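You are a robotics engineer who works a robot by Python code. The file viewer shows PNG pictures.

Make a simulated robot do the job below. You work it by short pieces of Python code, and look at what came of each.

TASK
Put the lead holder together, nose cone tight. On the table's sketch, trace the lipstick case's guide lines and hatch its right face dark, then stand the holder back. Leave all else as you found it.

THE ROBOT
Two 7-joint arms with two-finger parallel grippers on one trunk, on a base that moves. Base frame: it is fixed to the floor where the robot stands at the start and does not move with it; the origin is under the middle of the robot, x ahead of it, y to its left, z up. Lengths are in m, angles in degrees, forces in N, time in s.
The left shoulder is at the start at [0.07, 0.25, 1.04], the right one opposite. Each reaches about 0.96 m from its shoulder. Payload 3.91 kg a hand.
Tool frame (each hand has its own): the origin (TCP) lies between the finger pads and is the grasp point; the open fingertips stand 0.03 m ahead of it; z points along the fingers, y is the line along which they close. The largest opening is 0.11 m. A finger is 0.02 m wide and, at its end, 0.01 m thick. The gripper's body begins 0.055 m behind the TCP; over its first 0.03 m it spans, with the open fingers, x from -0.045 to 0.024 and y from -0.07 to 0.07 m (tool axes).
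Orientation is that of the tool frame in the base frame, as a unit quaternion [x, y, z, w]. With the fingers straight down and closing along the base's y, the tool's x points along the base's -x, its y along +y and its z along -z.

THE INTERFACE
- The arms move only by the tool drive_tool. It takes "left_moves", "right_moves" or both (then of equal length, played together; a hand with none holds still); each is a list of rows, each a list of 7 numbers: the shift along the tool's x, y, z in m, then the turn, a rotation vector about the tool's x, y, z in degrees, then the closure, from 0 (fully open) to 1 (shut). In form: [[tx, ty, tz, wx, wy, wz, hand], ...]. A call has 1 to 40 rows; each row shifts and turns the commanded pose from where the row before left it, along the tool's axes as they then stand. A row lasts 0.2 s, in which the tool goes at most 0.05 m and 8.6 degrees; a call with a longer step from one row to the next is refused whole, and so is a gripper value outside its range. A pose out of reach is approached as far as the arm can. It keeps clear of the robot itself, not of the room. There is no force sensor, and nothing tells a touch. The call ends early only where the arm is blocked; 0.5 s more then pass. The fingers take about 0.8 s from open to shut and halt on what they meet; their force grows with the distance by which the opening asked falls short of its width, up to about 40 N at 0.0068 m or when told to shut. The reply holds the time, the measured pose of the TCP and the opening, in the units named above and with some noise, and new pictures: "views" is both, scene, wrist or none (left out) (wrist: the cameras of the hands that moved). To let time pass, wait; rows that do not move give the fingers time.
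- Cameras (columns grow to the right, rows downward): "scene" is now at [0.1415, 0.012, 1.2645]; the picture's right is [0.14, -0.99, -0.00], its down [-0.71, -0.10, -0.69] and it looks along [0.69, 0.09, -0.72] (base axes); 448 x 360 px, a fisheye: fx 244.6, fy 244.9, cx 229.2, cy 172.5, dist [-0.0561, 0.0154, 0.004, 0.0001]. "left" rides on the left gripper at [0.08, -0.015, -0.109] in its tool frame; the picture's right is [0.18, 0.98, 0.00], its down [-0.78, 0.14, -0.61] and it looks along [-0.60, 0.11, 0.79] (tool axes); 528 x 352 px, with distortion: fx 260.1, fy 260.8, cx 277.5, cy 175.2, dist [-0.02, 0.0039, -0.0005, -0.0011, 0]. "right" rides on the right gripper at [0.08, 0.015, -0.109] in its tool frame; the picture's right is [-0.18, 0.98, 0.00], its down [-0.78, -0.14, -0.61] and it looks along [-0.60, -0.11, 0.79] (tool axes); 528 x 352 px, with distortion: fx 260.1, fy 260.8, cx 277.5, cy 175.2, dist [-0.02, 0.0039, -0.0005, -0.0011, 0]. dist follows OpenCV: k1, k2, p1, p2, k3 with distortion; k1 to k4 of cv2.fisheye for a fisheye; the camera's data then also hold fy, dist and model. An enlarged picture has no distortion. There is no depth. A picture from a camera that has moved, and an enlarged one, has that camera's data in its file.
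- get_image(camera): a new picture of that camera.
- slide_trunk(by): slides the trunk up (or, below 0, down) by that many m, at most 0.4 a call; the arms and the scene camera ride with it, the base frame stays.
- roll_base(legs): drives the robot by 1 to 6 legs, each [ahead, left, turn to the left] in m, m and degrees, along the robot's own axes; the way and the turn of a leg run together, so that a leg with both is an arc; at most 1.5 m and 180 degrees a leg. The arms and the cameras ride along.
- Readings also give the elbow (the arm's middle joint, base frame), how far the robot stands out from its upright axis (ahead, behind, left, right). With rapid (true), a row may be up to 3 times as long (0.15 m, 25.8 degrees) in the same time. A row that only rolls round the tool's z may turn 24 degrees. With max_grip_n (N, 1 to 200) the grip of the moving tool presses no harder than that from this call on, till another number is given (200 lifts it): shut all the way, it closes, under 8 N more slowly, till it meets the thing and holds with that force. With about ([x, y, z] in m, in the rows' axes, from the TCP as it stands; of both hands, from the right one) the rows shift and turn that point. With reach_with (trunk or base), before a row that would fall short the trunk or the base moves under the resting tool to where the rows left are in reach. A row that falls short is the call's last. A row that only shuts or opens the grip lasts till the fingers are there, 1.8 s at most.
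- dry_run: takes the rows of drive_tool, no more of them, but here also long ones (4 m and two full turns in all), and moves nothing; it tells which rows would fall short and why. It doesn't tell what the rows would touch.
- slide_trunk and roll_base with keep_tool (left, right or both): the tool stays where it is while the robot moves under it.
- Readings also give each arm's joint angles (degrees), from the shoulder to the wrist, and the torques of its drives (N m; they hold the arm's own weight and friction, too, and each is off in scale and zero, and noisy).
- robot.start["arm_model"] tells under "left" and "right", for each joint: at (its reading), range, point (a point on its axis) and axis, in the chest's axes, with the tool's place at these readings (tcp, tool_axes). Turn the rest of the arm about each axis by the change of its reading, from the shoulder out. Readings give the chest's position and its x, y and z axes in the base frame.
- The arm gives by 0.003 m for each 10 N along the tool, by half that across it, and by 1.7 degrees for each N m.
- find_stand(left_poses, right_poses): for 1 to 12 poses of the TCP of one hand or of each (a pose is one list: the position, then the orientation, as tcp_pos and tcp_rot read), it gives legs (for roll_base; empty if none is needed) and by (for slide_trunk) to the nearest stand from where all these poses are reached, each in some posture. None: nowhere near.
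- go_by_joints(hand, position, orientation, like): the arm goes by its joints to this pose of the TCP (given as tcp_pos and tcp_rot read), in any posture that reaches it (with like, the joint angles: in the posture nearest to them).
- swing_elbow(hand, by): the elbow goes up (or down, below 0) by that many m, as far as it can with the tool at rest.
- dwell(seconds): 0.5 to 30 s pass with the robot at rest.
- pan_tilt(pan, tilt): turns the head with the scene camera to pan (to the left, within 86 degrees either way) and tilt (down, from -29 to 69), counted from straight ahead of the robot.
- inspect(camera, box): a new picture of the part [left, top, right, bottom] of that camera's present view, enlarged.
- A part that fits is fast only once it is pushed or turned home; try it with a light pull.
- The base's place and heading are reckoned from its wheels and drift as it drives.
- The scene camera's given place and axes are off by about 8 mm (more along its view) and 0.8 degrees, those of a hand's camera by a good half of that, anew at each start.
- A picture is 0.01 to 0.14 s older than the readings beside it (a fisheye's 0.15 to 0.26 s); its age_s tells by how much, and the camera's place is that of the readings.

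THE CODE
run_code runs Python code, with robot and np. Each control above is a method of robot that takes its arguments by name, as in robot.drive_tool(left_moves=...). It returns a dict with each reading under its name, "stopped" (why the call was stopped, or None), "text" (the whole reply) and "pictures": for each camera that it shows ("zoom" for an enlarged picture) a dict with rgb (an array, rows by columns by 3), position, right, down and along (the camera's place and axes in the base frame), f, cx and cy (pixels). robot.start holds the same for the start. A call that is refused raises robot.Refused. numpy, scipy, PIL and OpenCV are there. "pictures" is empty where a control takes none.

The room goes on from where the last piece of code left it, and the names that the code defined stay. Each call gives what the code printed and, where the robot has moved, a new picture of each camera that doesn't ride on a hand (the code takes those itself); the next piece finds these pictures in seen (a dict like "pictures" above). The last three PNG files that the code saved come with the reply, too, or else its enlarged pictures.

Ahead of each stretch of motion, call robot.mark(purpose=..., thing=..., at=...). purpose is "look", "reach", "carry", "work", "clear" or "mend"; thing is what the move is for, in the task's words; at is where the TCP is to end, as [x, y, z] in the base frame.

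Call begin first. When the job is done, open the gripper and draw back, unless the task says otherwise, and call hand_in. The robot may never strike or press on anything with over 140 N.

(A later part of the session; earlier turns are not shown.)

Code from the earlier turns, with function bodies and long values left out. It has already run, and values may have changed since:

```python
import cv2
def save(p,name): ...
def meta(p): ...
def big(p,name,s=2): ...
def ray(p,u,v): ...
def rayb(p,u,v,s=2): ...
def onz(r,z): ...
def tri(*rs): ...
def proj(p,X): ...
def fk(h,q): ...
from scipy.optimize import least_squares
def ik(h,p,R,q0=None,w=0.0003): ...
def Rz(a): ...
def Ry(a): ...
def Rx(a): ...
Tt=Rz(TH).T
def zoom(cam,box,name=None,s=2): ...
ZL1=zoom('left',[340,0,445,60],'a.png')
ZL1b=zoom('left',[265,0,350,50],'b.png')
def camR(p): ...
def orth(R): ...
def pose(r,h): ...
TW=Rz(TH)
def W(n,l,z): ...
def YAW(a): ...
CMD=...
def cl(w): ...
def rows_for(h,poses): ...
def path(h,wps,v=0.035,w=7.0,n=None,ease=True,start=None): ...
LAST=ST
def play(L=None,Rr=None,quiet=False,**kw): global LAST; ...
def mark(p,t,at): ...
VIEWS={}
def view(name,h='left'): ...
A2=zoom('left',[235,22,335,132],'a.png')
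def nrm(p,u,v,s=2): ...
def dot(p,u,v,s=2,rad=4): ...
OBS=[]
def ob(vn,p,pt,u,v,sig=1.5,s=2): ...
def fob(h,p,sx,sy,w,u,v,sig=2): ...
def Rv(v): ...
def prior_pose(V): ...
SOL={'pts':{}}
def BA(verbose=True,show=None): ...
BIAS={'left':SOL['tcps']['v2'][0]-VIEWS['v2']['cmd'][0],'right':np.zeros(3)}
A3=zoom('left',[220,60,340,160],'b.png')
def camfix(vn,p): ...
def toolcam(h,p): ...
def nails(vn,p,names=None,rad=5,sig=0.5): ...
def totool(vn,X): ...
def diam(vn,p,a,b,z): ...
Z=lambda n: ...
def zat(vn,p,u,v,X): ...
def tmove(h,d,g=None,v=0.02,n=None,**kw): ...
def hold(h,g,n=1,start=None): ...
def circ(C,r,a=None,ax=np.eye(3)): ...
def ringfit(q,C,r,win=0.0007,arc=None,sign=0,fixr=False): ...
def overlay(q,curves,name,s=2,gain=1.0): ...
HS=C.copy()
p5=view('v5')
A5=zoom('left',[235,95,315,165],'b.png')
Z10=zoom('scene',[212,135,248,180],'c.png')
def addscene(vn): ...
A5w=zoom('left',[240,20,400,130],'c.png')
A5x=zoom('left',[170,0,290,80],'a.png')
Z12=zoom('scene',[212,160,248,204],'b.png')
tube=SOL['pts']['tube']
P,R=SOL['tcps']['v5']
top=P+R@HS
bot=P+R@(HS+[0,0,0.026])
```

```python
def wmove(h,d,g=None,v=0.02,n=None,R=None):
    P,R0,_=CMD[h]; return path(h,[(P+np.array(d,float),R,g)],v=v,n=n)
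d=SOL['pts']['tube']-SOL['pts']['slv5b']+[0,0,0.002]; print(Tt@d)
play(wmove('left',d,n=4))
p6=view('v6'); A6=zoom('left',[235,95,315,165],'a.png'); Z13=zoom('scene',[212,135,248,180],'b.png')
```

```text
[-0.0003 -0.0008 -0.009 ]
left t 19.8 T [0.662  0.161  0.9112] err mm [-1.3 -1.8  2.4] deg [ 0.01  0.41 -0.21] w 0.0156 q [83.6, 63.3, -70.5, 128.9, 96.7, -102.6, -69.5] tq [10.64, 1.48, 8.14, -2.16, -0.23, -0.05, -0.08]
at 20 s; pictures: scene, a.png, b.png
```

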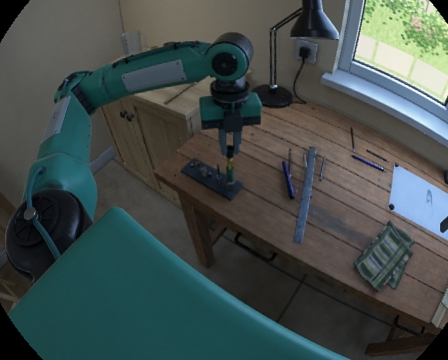

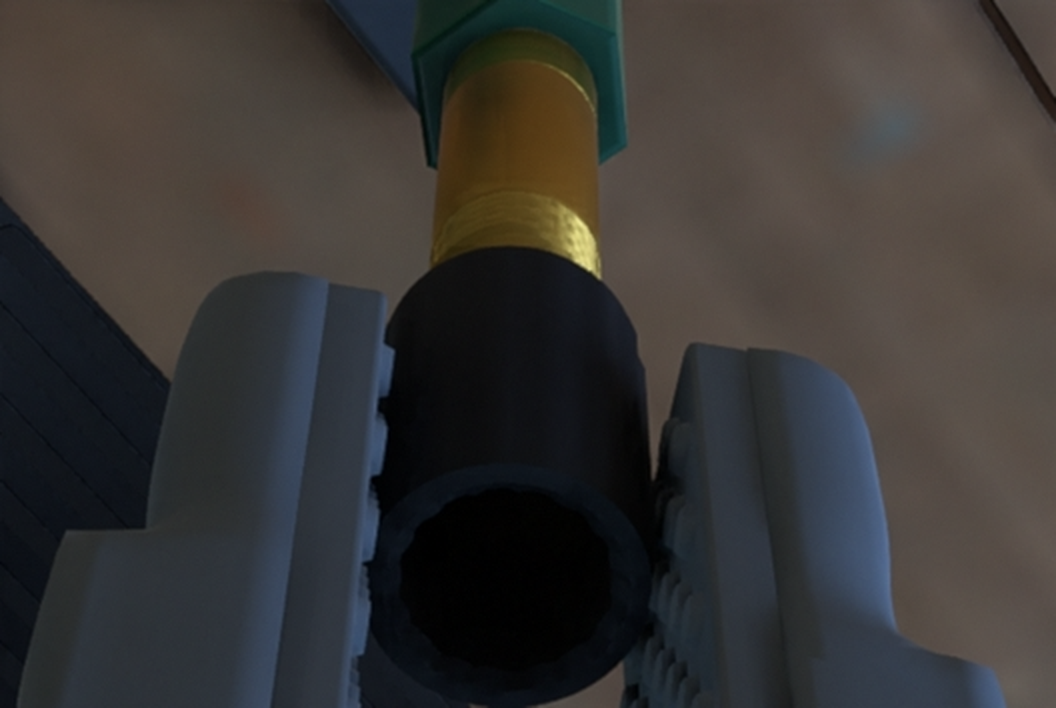

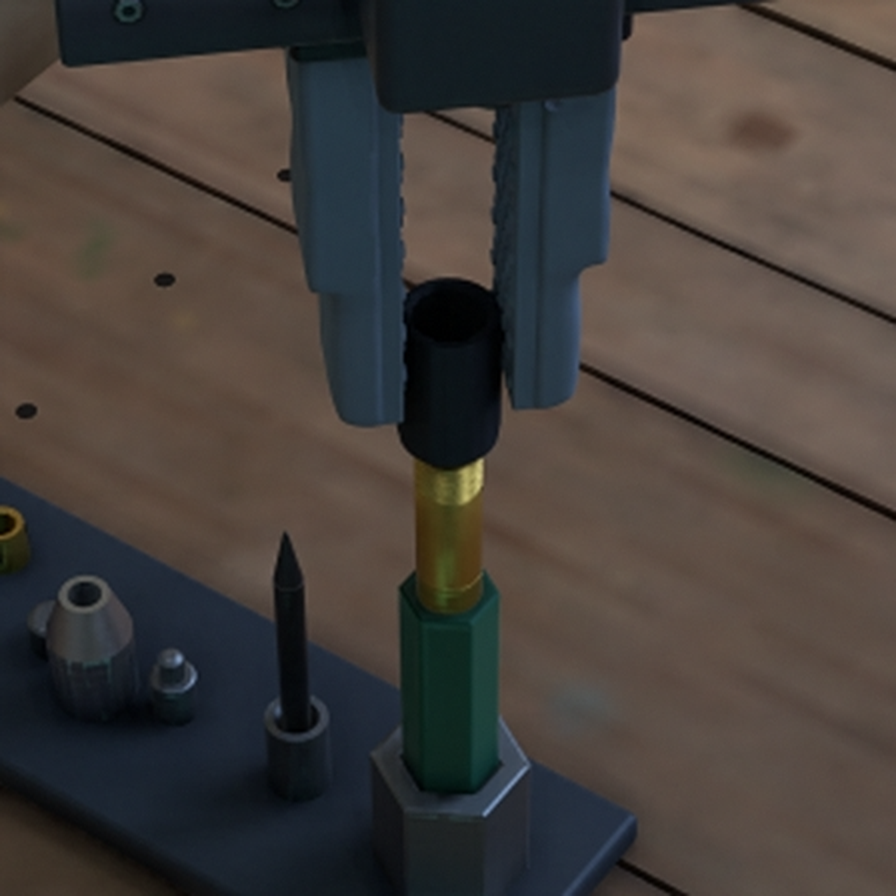

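```python
def shift(a,b,box):
    """template box (2x px) of picture a found in b; returns shift in 2x px"""
    A=cv2.resize(a['rgb'],None,fx=2,fy=2,interpolation=cv2.INTER_CUBIC);B_=cv2.resize(b['rgb'],None,fx=2,fy=2,interpolation=cv2.INTER_CUBIC)
    x0,y0,x1,y1=box; m=cv2.matchTemplate(B_,A[y0:y1,x0:x1],cv2.TM_CCOEFF_NORMED); _,mx,_,(x,y)=cv2.minMaxLoc(m)
    f=lambda a,b,c:0.5*(a-c)/(a-2*b+c)
    return np.array([x+f(*m[y,x-1:x+2])-x0,y+f(*m[y-1:y+2,x])-y0]),round(mx,3)
s_bg=shift(Z10,Z13,(30,560,540,830)); s_sl=shift(Z10,Z13,(330,240,580,400)); print(s_bg,s_sl)
dd=s_sl[0]-s_bg[0]
h=shift(A5,A6,(440,2,612,70)); print(h)
q=camfix('s5',Z10); qh=camfix('v5',A5); X=SOL['pts']['slv5']; Y=SOL['pts']['tubeb']+SOL['tcps']['v5'][1]@np.array([0.005,0,0])
def f(x): return np.r_[2*(proj(q,X+x)-proj(q,X))[0]-dd,2*(proj(qh,Y-x)-proj(qh,Y))[0]-h[0]]
s=least_squares(f,d,x_scale=1e-3); print(Tt@s.x*1000,s.fun,Tt@d*1000)
rem=SOL['pts']['tube']-SOL['pts']['slv5b']-s.x; print('remaining',Tt@rem*1000)
```

```text
(array([-0.5951,  0.1281], dtype=float32), 0.993) (array([ 1.1065, 34.0274], dtype=float32), 0.979)
(array([-3.0501, 22.9174], dtype=float32), 0.923)
[-0.3455 -0.7429 -6.3974] [ 0.8531 -0.1032  0.3901  0.0999] [-0.338  -0.8438 -8.9701]
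remaining [ 0.0074 -0.1009 -4.5726]
at 20 s; pictures: none, as the robot has not moved
```

```python
A6b=zoom('left',[235,95,315,165]); Z13b=zoom('scene',[212,135,248,180])
print(shift(Z13,Z13b,(30,560,540,830)),shift(Z13,Z13b,(330,270,580,430)),shift(A6,A6b,(440,2,612,100)))
print(meta(A5)['position'],meta(A6)['position'],meta(A6b)['position'],Z10['position'],Z13['position'],Z13b['position'])
print(VIEWS['v5']['r']['chest position'],LAST['chest position'])
```

```text
(array([-0.0008,  0.0005], dtype=float32), 0.999) (array([-0.0028,  0.0078], dtype=float32), 0.999) (array([0.0021, 0.004 ], dtype=float32), 0.998)
[ 0.7441 -0.029   1.0286] [ 0.7425 -0.0311  1.0206] [ 0.7425 -0.0311  1.0206] [ 0.307  -0.1866  1.2582] [ 0.3069 -0.1865  1.2582] [ 0.3069 -0.1865  1.2582]
[0.1776, -0.1906, 1.0369] [0.1776, -0.1905, 1.0369]
at 20 s; pictures: 074_zoom.png, 075_zoom.png
```

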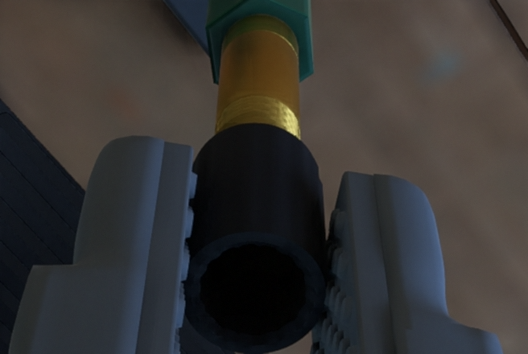

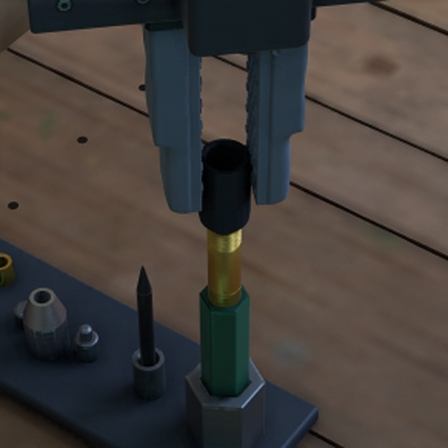

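```python
r=robot.dwell(seconds=0.5); LAST=r; print(r['time_s'],Tt@np.array(r['left_tcp_pos']))
p6=view('v6'); A6b=zoom('left',[235,95,315,165],'a.png'); Z13b=zoom('scene',[212,135,248,180],'b.png')
print(shift(Z13,Z13b,(30,560,540,830)),shift(Z13,Z13b,(330,270,580,430)),shift(A6,A6b,(440,2,612,100)),A6b['position'])
```

```text
20.3 [0.6622 0.161  0.9112]
(array([ 0.0196, -0.0295], dtype=float32), 0.998) (array([1.929 , 9.9023], dtype=float32), 0.982) (array([-1.6154,  0.5817], dtype=float32), 0.995) [ 0.7426 -0.0311  1.0207]
at 20 s; pictures: scene, a.png, b.png
```

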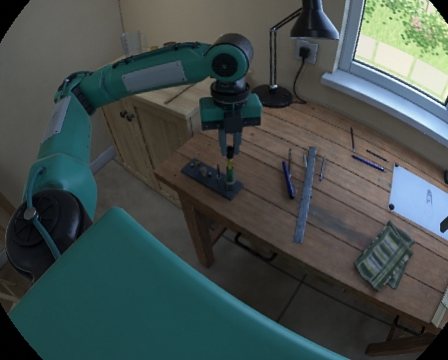

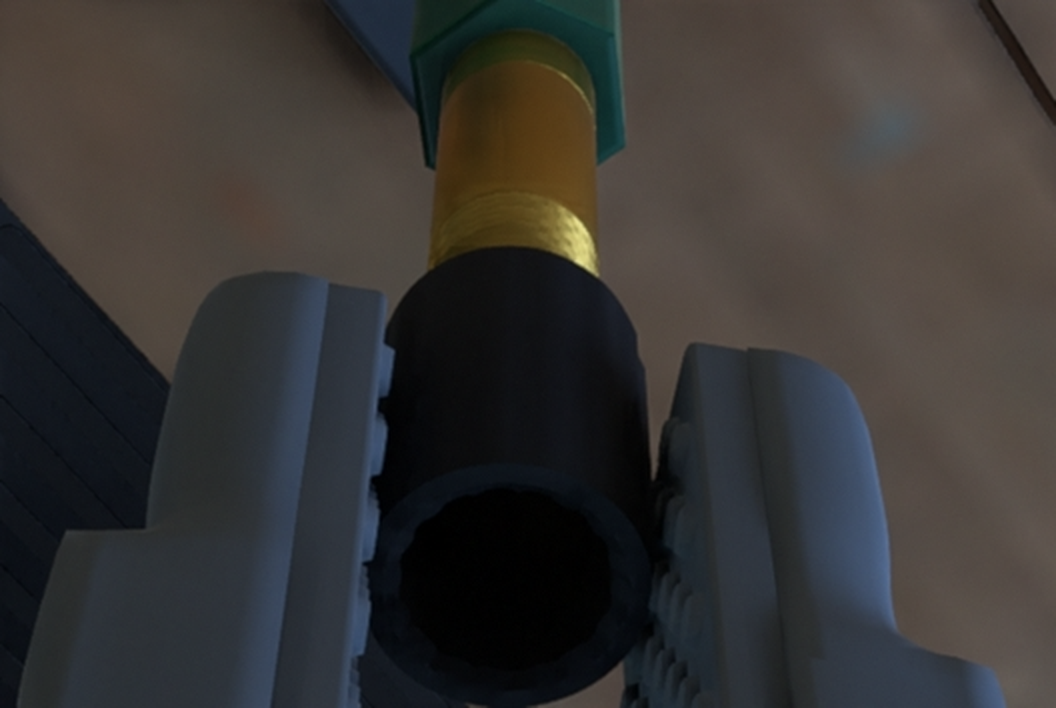

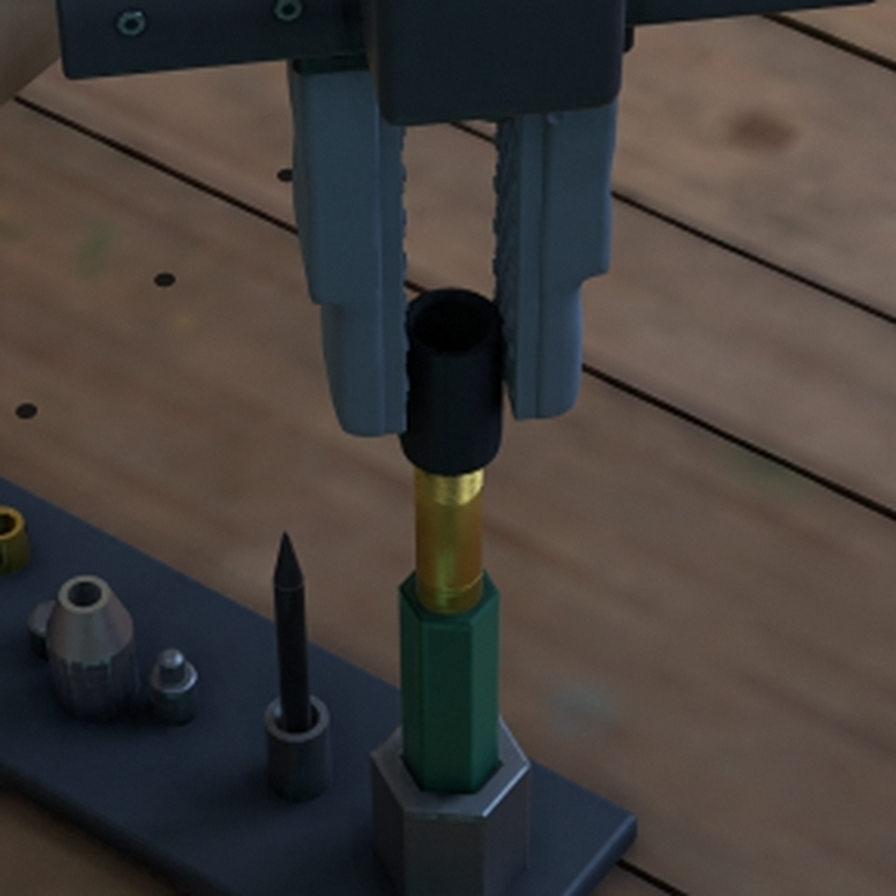

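```python
OBS[:]=[o for o in OBS if o[1] not in('slv5','slv5b')]
def rect(q,X,half=0.006,res=0.00008):
    n=int(half/res); g=np.arange(-n,n+1)*res; xx,yy=np.meshgrid(g,g)
    uv=proj(q,np.stack([X[0]+xx.ravel(),X[1]+yy.ravel(),np.full(xx.size,X[2])],1)).astype(np.float32).reshape(*xx.shape,2)
    return cv2.remap(q['rgb'],uv[...,0],uv[...,1],cv2.INTER_CUBIC,borderMode=cv2.BORDER_REPLICATE)
def zoomat(vn,X,wpx=88):
    V=VIEWS[vn]; q=camfix(vn,V['p'] if V['h']!='scene' else robot.get_image(camera='scene')['pictures']['scene']); u,v=proj(q,X)[0]
    Hh,Ww=q['rgb'].shape[:2]; hw=wpx/2; hh=hw*(2/3 if V['h']!='scene' else 1)
    if not(2<u<Ww-2 and 2<v<Hh-2): return None
    u=np.clip(u,hw,Ww-hw); v=np.clip(v,hh,Hh-hh)
    return zoom(V['h'],[u-hw,v-hh,u+hw,v+hh])
def track(vn,pt,src,srcp,half=0.004,sig=1.5,p=None,srch=0.002):
    X=SOL['pts'][pt]; p=p or zoomat(vn,X)
    if p is None: return
    qs=camfix(src,srcp); o=[o for o in OBS if o[0]==src and o[1]==pt]
    Xs=onz((qs['position'],camR(qs)@np.r_[o[0][2],1]),X[2]) if o else X
    T=rect(qs,Xs,half); q=camfix(vn,p); I=rect(q,X,half+srch)
    m=cv2.matchTemplate(I,T,cv2.TM_CCOEFF_NORMED); _,mx,_,(x,y)=cv2.minMaxLoc(m); c=(m.shape[0]-1)/2
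    Y=X+np.array([x-c,y-c,0])*0.00008; u,v=proj(q,Y)[0]
    ok=mx>0.8 and 0<x<2*c and 0<y<2*c
    if ok: ob(vn,p,pt,u,v,sig/2,1)
    print(vn,pt,round(mx,2),(Tt@(Y-X)*1000).round(2),ok)
VIEWS['s6']=dict(p=Z13b,h='scene')
for n in ('leadtip','post1','cup','H120','H0'): track('v6',n,'v5',A5x,half=0.007 if n=='cup' else 0.003)
track('v6','H300','v5',A5w,half=0.003)
ob('v6',A6b,'tubeb',521.3,99.5,2)
for n in ('leadtip','cone','tubeb'): track('s6',n,'s5',Z10,p=Z13b,half=0.005)
for n in ('post1','cup','H120','H300'): track('s6',n,'s5',Z12,half=0.005)
nails('s6',zoom('scene',[165,135,246,206]),rad=7)
ob('v6',A6b,'slv6',510,586,2); ob('v6',A6b,'slv6b',513,360,2); ob('s6',Z13b,'slv6',454,320.9,2); ob('s6',Z13b,'slv6b',451,440,2)
BA(show=['tube','tubeb','slv6','slv6b'])
for n in ['tube','tubeb','slv6','slv6b']: print(n,totool('v6',SOL['pts'][n])*1000)
print(Tt@(SOL['pts']['tube']-SOL['pts']['slv6b'])*1000)
```

```text
v6 leadtip 0.97 [-0.03 -1.54  0.  ] True
v6 post1 0.99 [-0.2  -1.53  0.  ] True
v6 cup 0.99 [-0.1  -1.57  0.  ] True
v6 H120 1.0 [-0.13 -1.5   0.  ] True
v6 H0 0.99 [-0.05 -1.47  0.  ] True
v6 H300 0.97 [-0.23 -1.45  0.  ] True
s6 leadtip 0.99 [0.53 0.19 0.  ] True
s6 cone 1.0 [ 0.26 -0.24  0.  ] True
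s6 tubeb 0.78 [ 0.16 -0.2   0.  ] False
s6 post1 0.98 [ 0.46 -0.09  0.  ] True
s6 cup 0.99 [ 0.26 -0.24  0.  ] True
s6 H120 0.96 [ 0.28 -0.07  0.  ] True
s6 H300 0.99 [ 0.06 -0.4   0.  ] True
s6 [('N0', np.float64(0.4), np.float64(-0.1)), ('N1', np.float64(0.5), np.float64(-0.1)), ('N2', np.float64(0.6), np.float64(-0.1))]
cost 26.7 n 193
left [-1.15  2.87  4.74] [-0.22 -0.23 -0.06] sd [0.4  0.27 0.54] [0.07 0.11 0.11]
right [ 0. -0. -0.] [-0.  0. -0.] sd [4. 4. 4.] [0.46 0.46 0.46]
scene [-2.87  0.67  7.71] [-0.75 -0.94 -0.84] sd [1.27 1.64 1.87] [0.13 0.12 0.13]
ex [ 0.7484 -0.0001  0.0008 -0.      0.0003  0.    ] [0.0009 0.0001 0.0001 0.0003 0.0005 0.001 ]
v1 dv [ 0.3 -0.5  0. ] [ 0.02 -0.06  0.07] vs cmd [-1.1  0.3  0.8] [0.09 0.02 0.05]
v2 dv [-0.1  0.2  0.1] [ 0.01 -0.01 -0.07] vs cmd [-2.3  0.1  1.6] [-0.01 -0.08  0.24]
v3 dv [-0.4 -0.1  0.5] [ 0.    0.05 -0.04] vs cmd [-1.7 -1.1  0.8] [-0.02  0.12  0.2 ]
v4 dv [-0.1 -0.6 -0.3] [-0.01  0.03  0.01] vs cmd [-2.1  0.1  1.9] [-0.03  0.18  0.23]
v5 dv [ 0.2 -0.1 -0.3] [-0.04 -0.01  0.02] vs cmd [-1.9  0.   2.2] [-0.05  0.44 -0.09]
v6 dv [0.  1.2 0.1] [ 0.02 -0.03 -0.01] vs cmd [-2.  -0.6  3. ] [-0.1   0.47 -0.13]
slv6 [0.6613 0.1622 0.8948]
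slv6b [0.6609 0.1622 0.869 ]
tube [0.6613 0.1629 0.8665]
tubeb [0.6616 0.1631 0.832 ]
big []
f [ 0.3 -0.2  0.7  0.9  0.3 -0.1 -0.8  0.5  0.1  0.3  0.3  0.   0.3 -1.9
 -0.4  0.6  0.  -0.4]
tube [ 0.8892 -0.1819 45.3343]
tubeb [ 1.4438  0.0351 79.8825]
slv6 [ 0.185   0.1396 17.0622]
slv6b [ 0.0963  0.0451 42.8904]
[ 0.3818  0.7161 -2.4483]
at 20 s; pictures: 092_zoom.png, 094_zoom.png, 095_zoom.png
```

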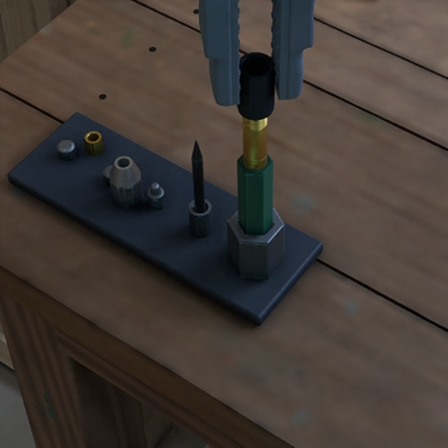

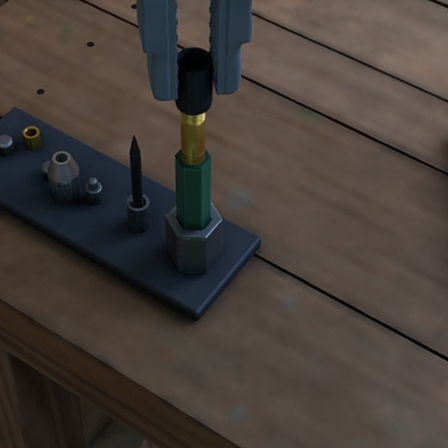

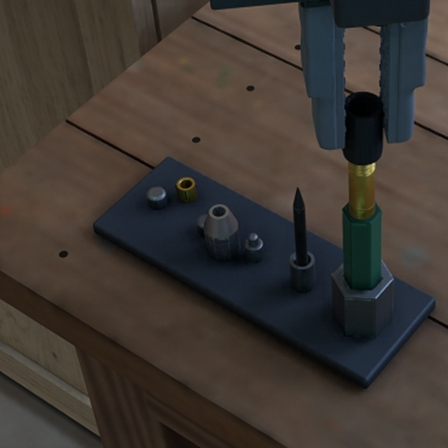

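```python
def seq(h,steps,settle=1):
    """steps: list of (world shift, rows, closure or None); chained"""
    st=list(CMD[h]); out=[]
    for d,n,g in steps:
        ps=path(h,[(st[0]+np.array(d,float),None,g)],n=n,start=st,ease=n>3); out+=ps; st=list(ps[-1])
    return out+[tuple(st)]*settle
mark('work','grip sleeve onto the barrel',CMD['left'][0]+[0,0,-0.035])
d=SOL['pts']['tube']-SOL['pts']['slv6b']; d[2]=-0.001
play(seq('left',[(d,2,None),([0,0,-0.005],3,None)],2))
p7=view('v7'); A7=zoom('left',[235,95,315,165],'a.png'); Z14=zoom('scene',[212,135,248,180],'b.png')
print(shift(Z13b,Z14,(30,560,340,830)),shift(Z13b,Z14,(330,270,580,430)),shift(Z13b,Z14,(400,540,500,640)),shift(A6b,A7,(440,10,612,110)))
```

```text
left t 21.9 T [0.6611 0.163  0.9056] err mm [-2.5 -0.5  2.8] deg [ 0.01  0.41 -0.21] w 0.0156 q [82.8, 63.6, -70.8, 129.0, 95.7, -101.9, -70.0] tq [11.3, 2.23, 8.37, -1.68, -0.09, -0.09, -0.08]
(array([0.0413, 0.0219], dtype=float32), 0.998) (array([-4.4785, 27.2632], dtype=float32), 0.926) (array([0.0731, 0.0676], dtype=float32), 0.998) (array([ 3.2366, 59.8761], dtype=float32), 0.983)
at 22 s; pictures: scene, a.png, b.png
```

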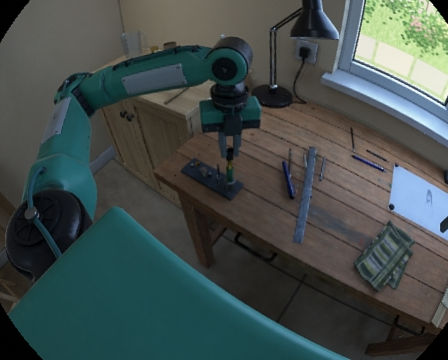

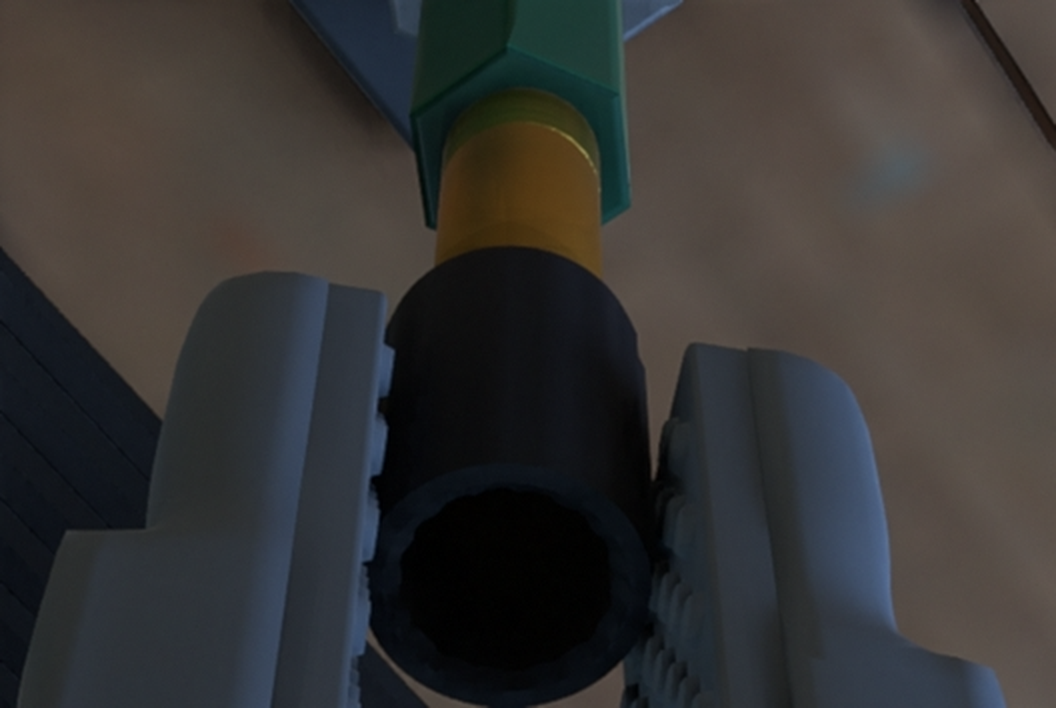

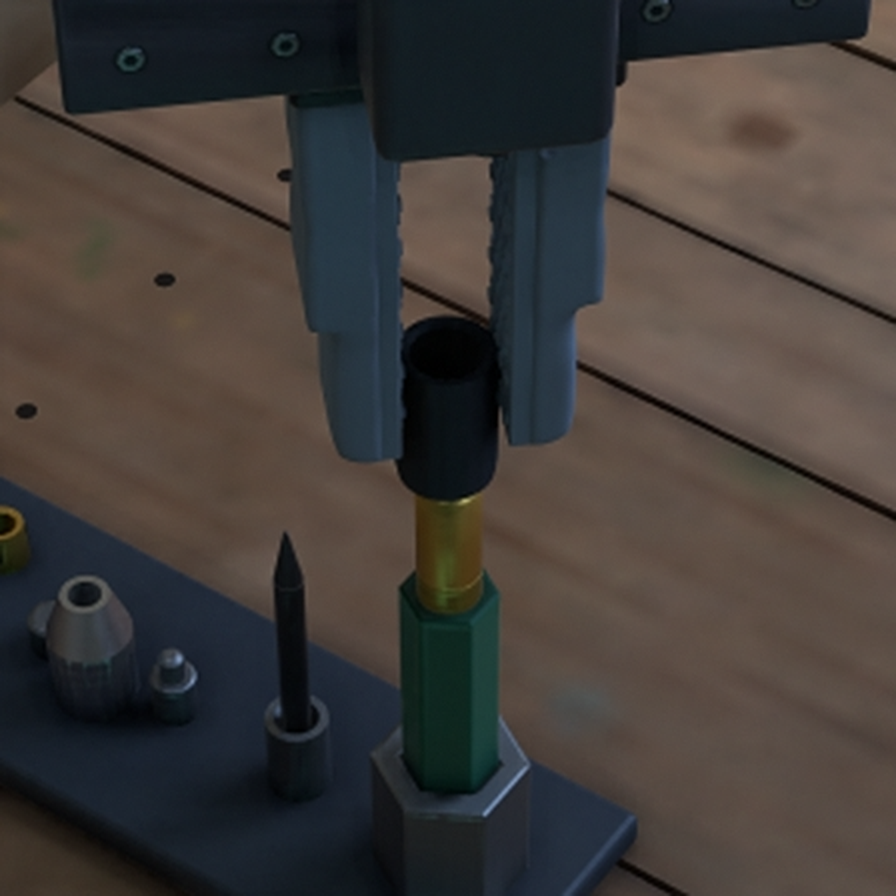

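```python
play(seq('left',[([0.0002,0,-0.026],6,None),([0,0,-0.008],4,None)],2))
p8=view('v8'); A8=zoom('left',[235,95,315,165],'a.png'); Z15=zoom('scene',[212,145,248,190],'b.png')
```

```text
left t 24.4 T [0.6615 0.1621 0.8747] err mm [-2.3 -1.5  5.9] deg [0.13 0.22 0.12] w 0.0156 q [79.3, 64.0, -72.4, 129.6, 91.4, -99.2, -70.4] tq [7.66, 1.8, 4.95, -1.23, 0.04, 0.09, -0.08]
at 24 s; pictures: scene, a.png, b.png
```

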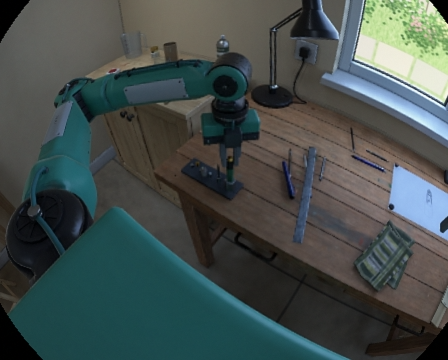

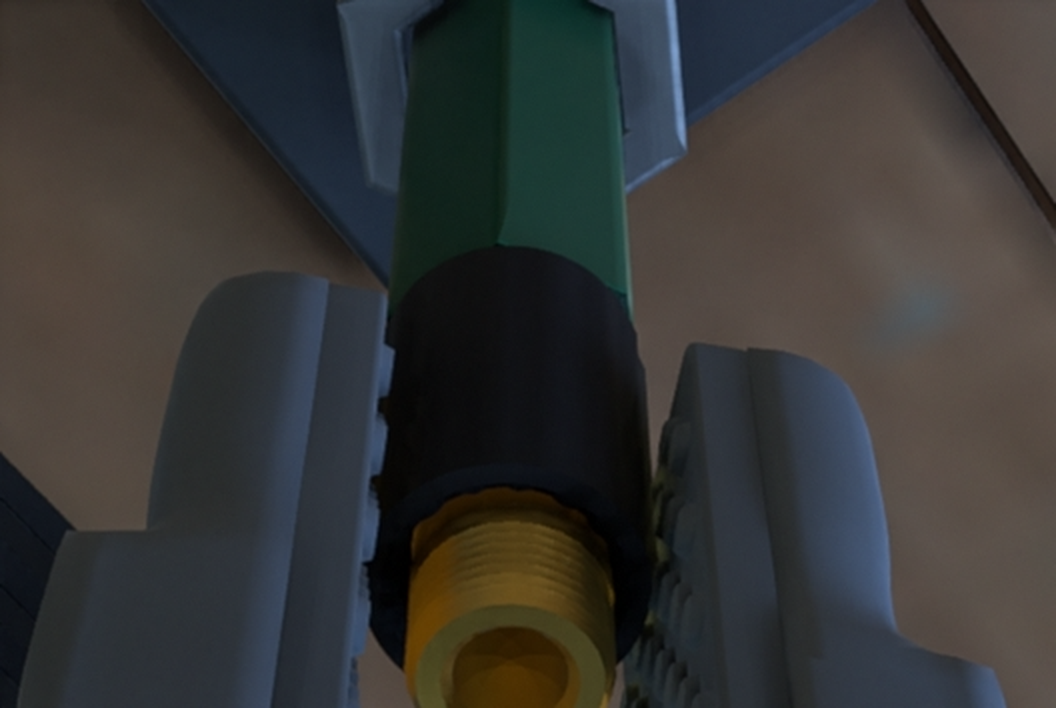

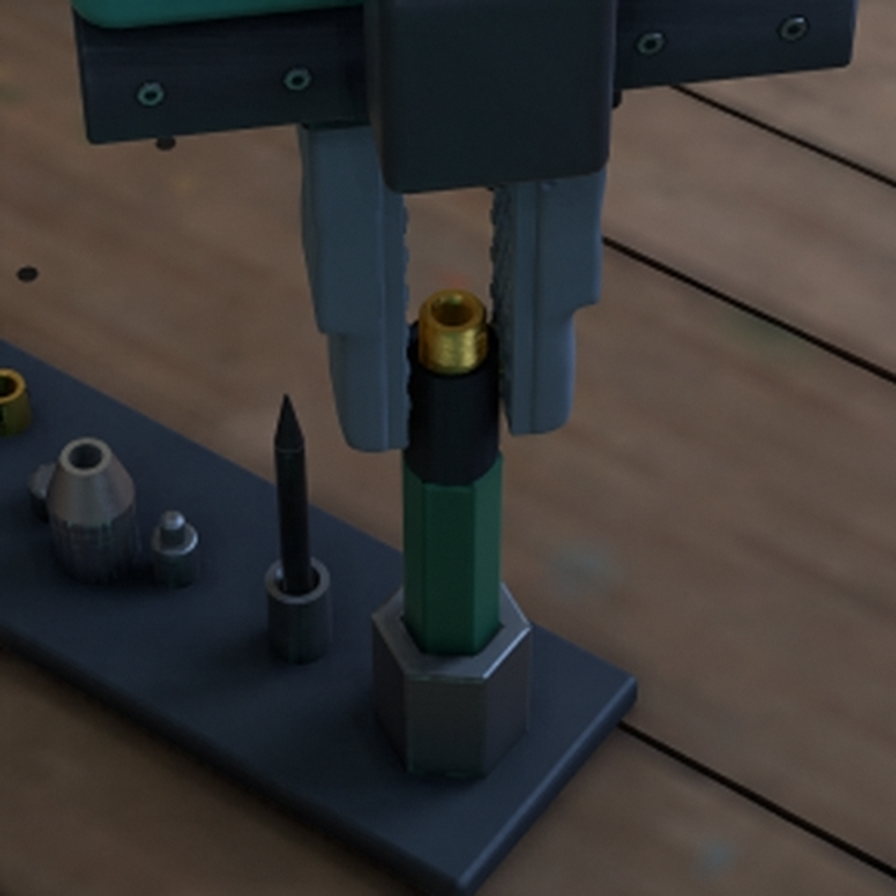

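```python
TILT=Rv(TW@np.radians([0.0,-0.35,0]))
def YL(a): return TILT@YAW(a)
BIAS['left']=TW@np.array([-0.002,-0.0002,0.0022])
P0=CMD['left'][0].copy(); lt=SOL['pts']['leadtip']
mark('clear','grip sleeve',P0+[0,0,0.035])
play(seq('left',[([0,0,0.002],1,1.0),([0,0,0],1,cl(0.027))],1),quiet=True)
Pt=lt+[0,0,0.03+0.004]-BIAS['left']
mark('reach','lead',lt+[0,0,0.005])
ps=path('left',[(P0+[0,0,0.034],None,None),(P0*0.6+Pt*0.4+[0,0,0.044],YL(50),cl(0.022)),(np.r_[Pt[:2],P0[2]+0.028],YL(55),cl(0.017)),(Pt,YL(55),cl(0.016))],v=0.018)
play(ps+[ps[-1]])
p9=view('v9'); A9=zoom('left',[225,70,325,170],'a.png'); Z16=zoom('scene',[200,145,245,195],'b.png'); big(p9,'c.png')
```

```text
left t 27.2 T [0.6591 0.1985 0.8585] err mm [-3.7  0.3  1.9] deg [ 0.28 -0.01 -0.  ] w 0.0168 q [76.2, 69.8, -72.7, 129.6, 88.6, -96.2, -66.3] tq [9.38, 3.9, 8.56, -0.06, -0.25, -0.02, -0.06]
at 27 s; pictures: scene, a.png, b.png, c.png
```

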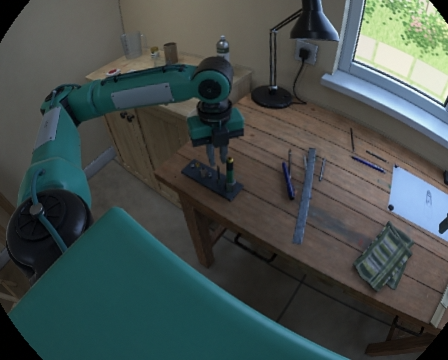

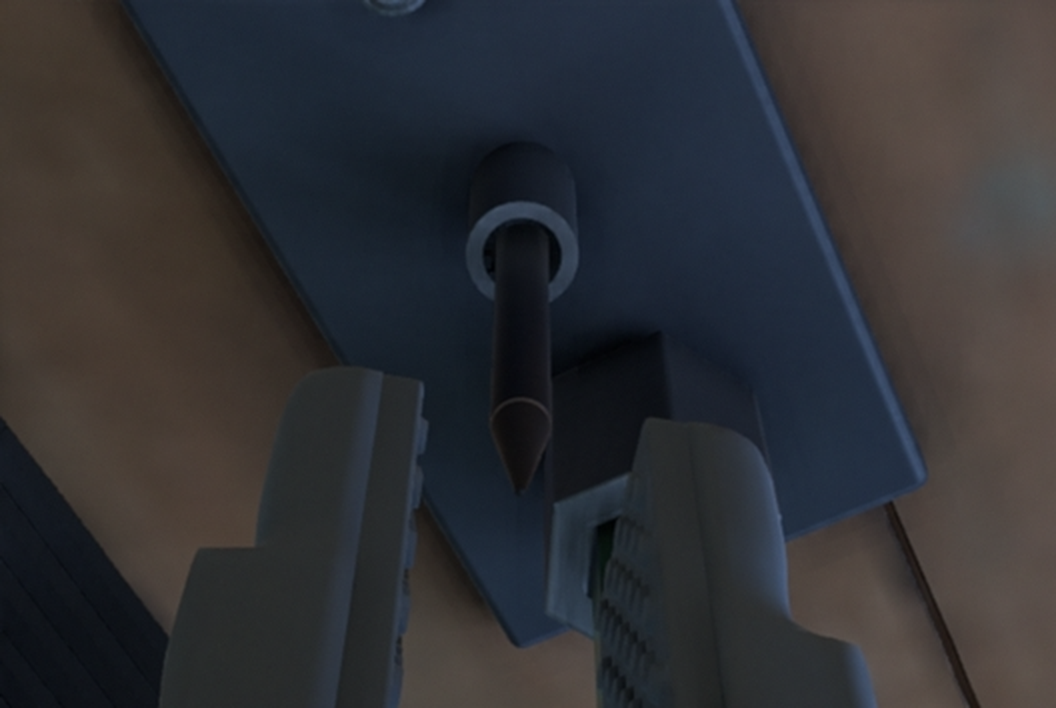

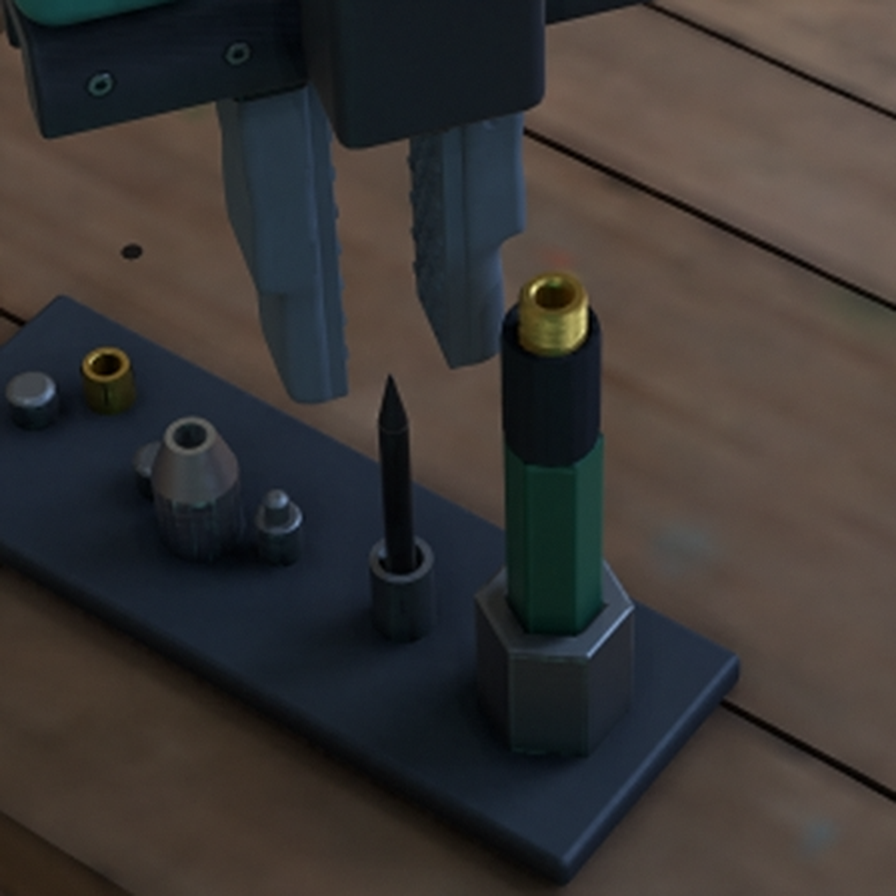

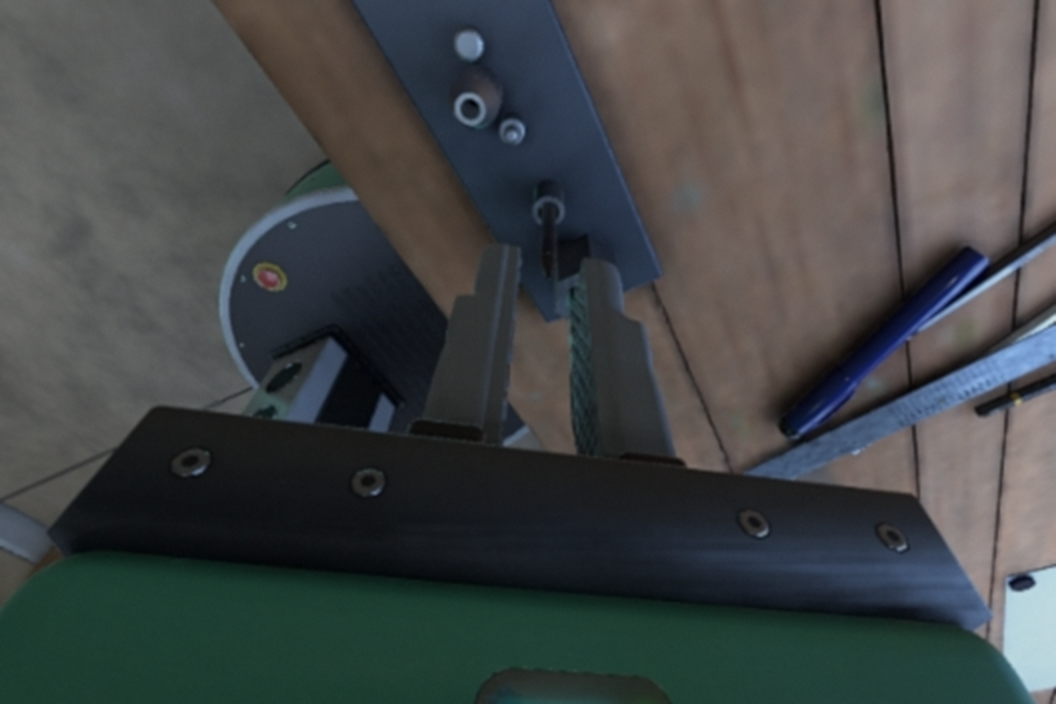

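```python
ob('v9',A9,'leadtip',520,493); ob('v9',A9,'cup',522,255); ob('v9',A9,'H120',553,505,2)
A9b=zoom('left',[205,10,295,80],'a.png')
for n in('post1',): track('v9',n,'v5',A5x,p=A9b,half=0.003)
track('v9','cone','v2',A2,p=A9b,half=0.005); track('v9','post2','v3',A3,p=A9b,half=0.005)
VIEWS['s9']=dict(p=Z16,h='scene'); nails('s9',zoom('scene',[165,135,246,206]),rad=7)
for n,uv in dict(leadtip=(391,374),cone=(188,435),collet=(106,365),cup=(401,558),tube9=(553,294),post3=(32,389)).items(): ob('s9',Z16,n,*uv)
OBS[:]=[o for o in OBS if o[1]!='tube9']
BA(show=['leadtip','cup','cone','collet','tube'])
for n in('leadtip','cup','tube'): print(n,totool('v9',SOL['pts'][n])*1000)
print('tube now',Tt@onz(rayb(camfix('s9',Z16),553,294),SOL['pts']['tube'][2]))
```

```text
v9 post1 0.69 [-0.34  0.22  0.  ] False
v9 cone 0.91 [-0.58 -0.04  0.  ] True
v9 post2 0.9 [-0.66 -0.07  0.  ] True
s9 [('N0', np.float64(0.1), np.float64(0.1)), ('N1', np.float64(0.2), np.float64(0.0))]
cost 32.0 n 217
left [-1.16  2.9   4.7 ] [-0.22 -0.22 -0.05] sd [0.38 0.27 0.54] [0.07 0.1  0.11]
right [ 0. -0. -0.] [ 0. -0.  0.] sd [4. 4. 4.] [0.46 0.46 0.46]
scene [-2.68  0.38  7.84] [-0.77 -0.97 -0.84] sd [1.23 1.49 1.84] [0.12 0.11 0.12]
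ex [ 0.7486 -0.0001  0.0008 -0.      0.0003  0.    ] [0.0009 0.0001 0.0001 0.0003 0.0005 0.001 ]
v1 dv [ 0.3 -0.4 -0. ] [ 0.02 -0.06  0.09] vs cmd [-1.1  0.4  0.8] [0.09 0.02 0.08]
v2 dv [-0.1  0.2  0.1] [ 0.   -0.01 -0.07] vs cmd [-2.3  0.1  1.6] [-0.01 -0.08  0.24]
v3 dv [-0.5 -0.1  0.5] [ 0.    0.04 -0.05] vs cmd [-1.8 -1.2  0.8] [-0.02  0.12  0.2 ]
v4 dv [-0.2 -0.6 -0.2] [-0.01  0.03  0.01] vs cmd [-2.2  0.1  2. ] [-0.03  0.18  0.23]
v5 dv [ 0.1 -0.1 -0.2] [-0.04 -0.01  0.02] vs cmd [-2.   0.   2.3] [-0.05  0.44 -0.09]
v6 dv [-0.1  1.2  0.2] [ 0.01 -0.03 -0.  ] vs cmd [-2.1 -0.5  3.1] [-0.11  0.47 -0.13]
v9 dv [ 0.3  0.  -0.3] [ 0.02 -0.   -0.02] vs cmd [-2.4  0.6  1.4] [0.11 0.   0.03]
collet [0.6711 0.2819 0.7664]
cone [0.6545 0.2437 0.7849]
cup [0.6607 0.1982 0.775 ]
leadtip [0.6607 0.198  0.8251]
tube [0.6613 0.163  0.8667]
big []
f [ 0.3 -0.2  0.7  1.   0.3 -0.2 -0.8  0.5  0.   0.3  0.3  0.   0.3 -1.9
 -0.4  0.6  0.  -0.4]
leadtip [-0.5699  0.5348 32.9297]
cup [-0.6851  0.2173 83.0069]
tube [-28.7439  21.2466  -8.7642]
tube now [0.661  0.1628 0.8667]
at 27 s; pictures: a.png
```

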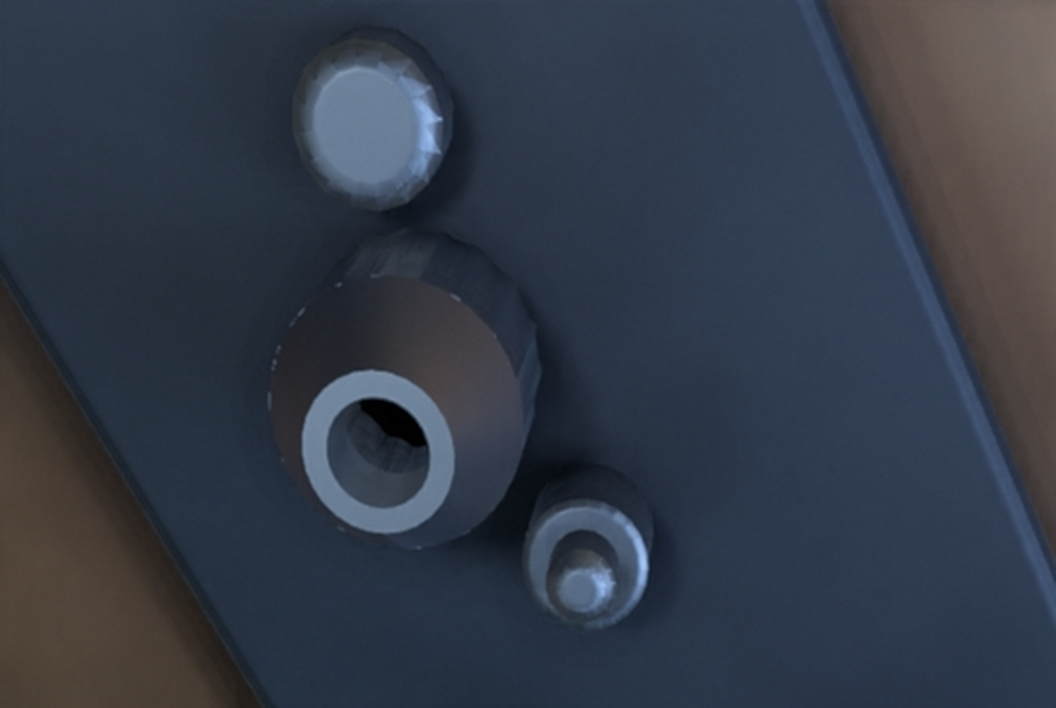

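```python
R9=SOL['tcps']['v9'][1]
play(seq('left',[(R9@np.array([-0.0006,0.0004,0.028]),5,cl(0.011))],1))
play(hold('left',1.0),max_grip_n=14)
p10=view('v10'); A10=zoom('left',[235,105,315,185],'a.png'); Z17=zoom('scene',[200,145,245,195],'b.png')
```

```text
left t 28.9 T [0.6591 0.1986 0.8303] err mm [-3.8  1.1  1.7] deg [0.25 0.4  0.1 ] w 0.0106 q [73.2, 69.7, -74.2, 129.4, 85.3, -93.6, -66.6] tq [9.5, 4.03, 8.43, 0.35, -0.16, -0.08, -0.02]
left t 29.5 T [0.6588 0.1985 0.8304] err mm [-4.2  1.   1.8] deg [ 0.01 -0.22 -0.01] w 0.0041 q [73.1, 70.0, -74.2, 129.7, 84.9, -93.2, -66.5] tq [8.96, 4.38, 7.73, -0.07, -0.34, -0.17, -0.04]
at 30 s; pictures: scene, a.png, b.png
```

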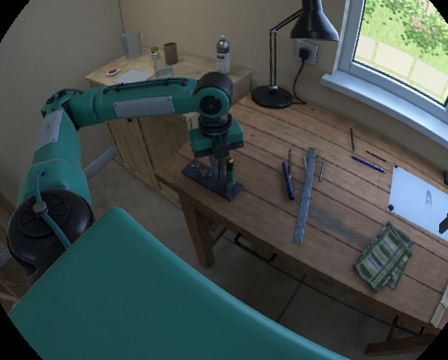

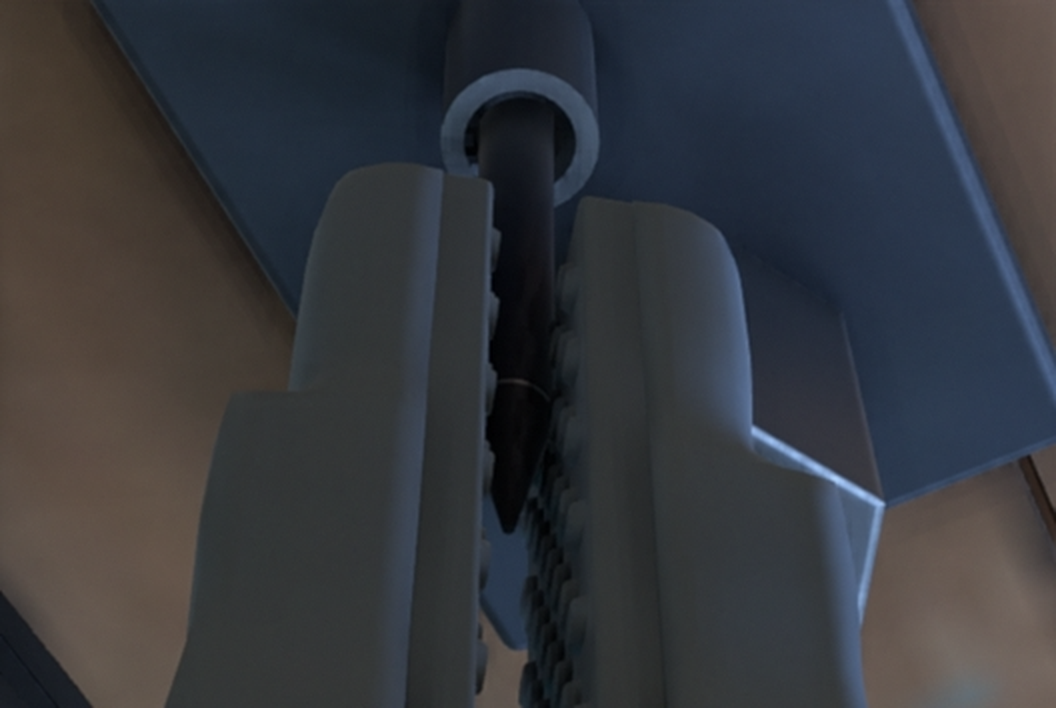

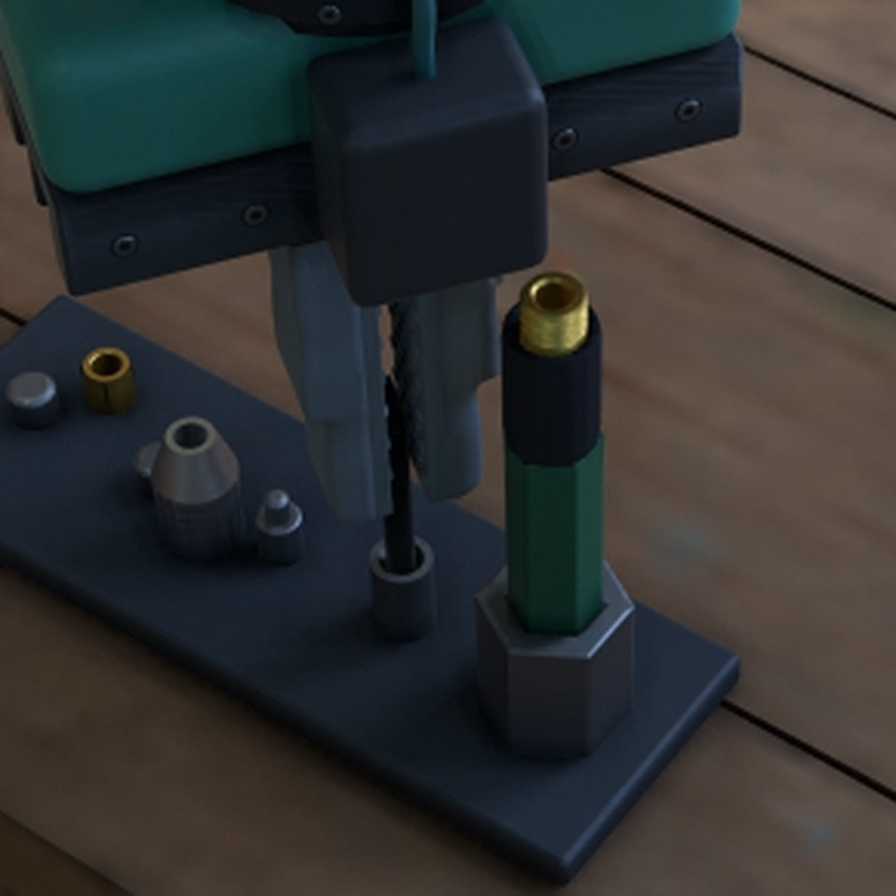

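```python
tube=SOL['pts']['tube']; P0=CMD['left'][0].copy(); lt=SOL['pts']['leadtip']
dxy=np.r_[(tube-lt)[:2],0]; dz=tube[2]+0.008-0.7555
mark('carry','lead',P0+dxy+[0,0,dz-0.04])
ps=path('left',[(P0+[0,0,0.075],None,None),(P0+dxy*0.3+[0,0,dz-0.004],None,None),(P0+dxy*0.65+[0,0,dz+0.003],None,None),(P0+dxy+[0,0,dz],None,None)],v=0.022)
play(ps+[ps[-1]]*2)
p11=view('v11'); A11=zoom('left',[235,75,315,165],'a.png'); Z18=zoom('scene',[212,125,248,170],'b.png')
```

```text
left t 31.8 T [0.6609 0.1614 0.9493] err mm [-2.5 -1.   1.5] deg [ 0.03 -0.06 -0.04] w 0.0046 q [85.8, 62.2, -67.1, 128.0, 99.9, -106.0, -58.5] tq [10.72, 1.86, 8.27, -3.06, -0.2, -0.02, -0.11]
at 32 s; pictures: scene, a.png, b.png
```

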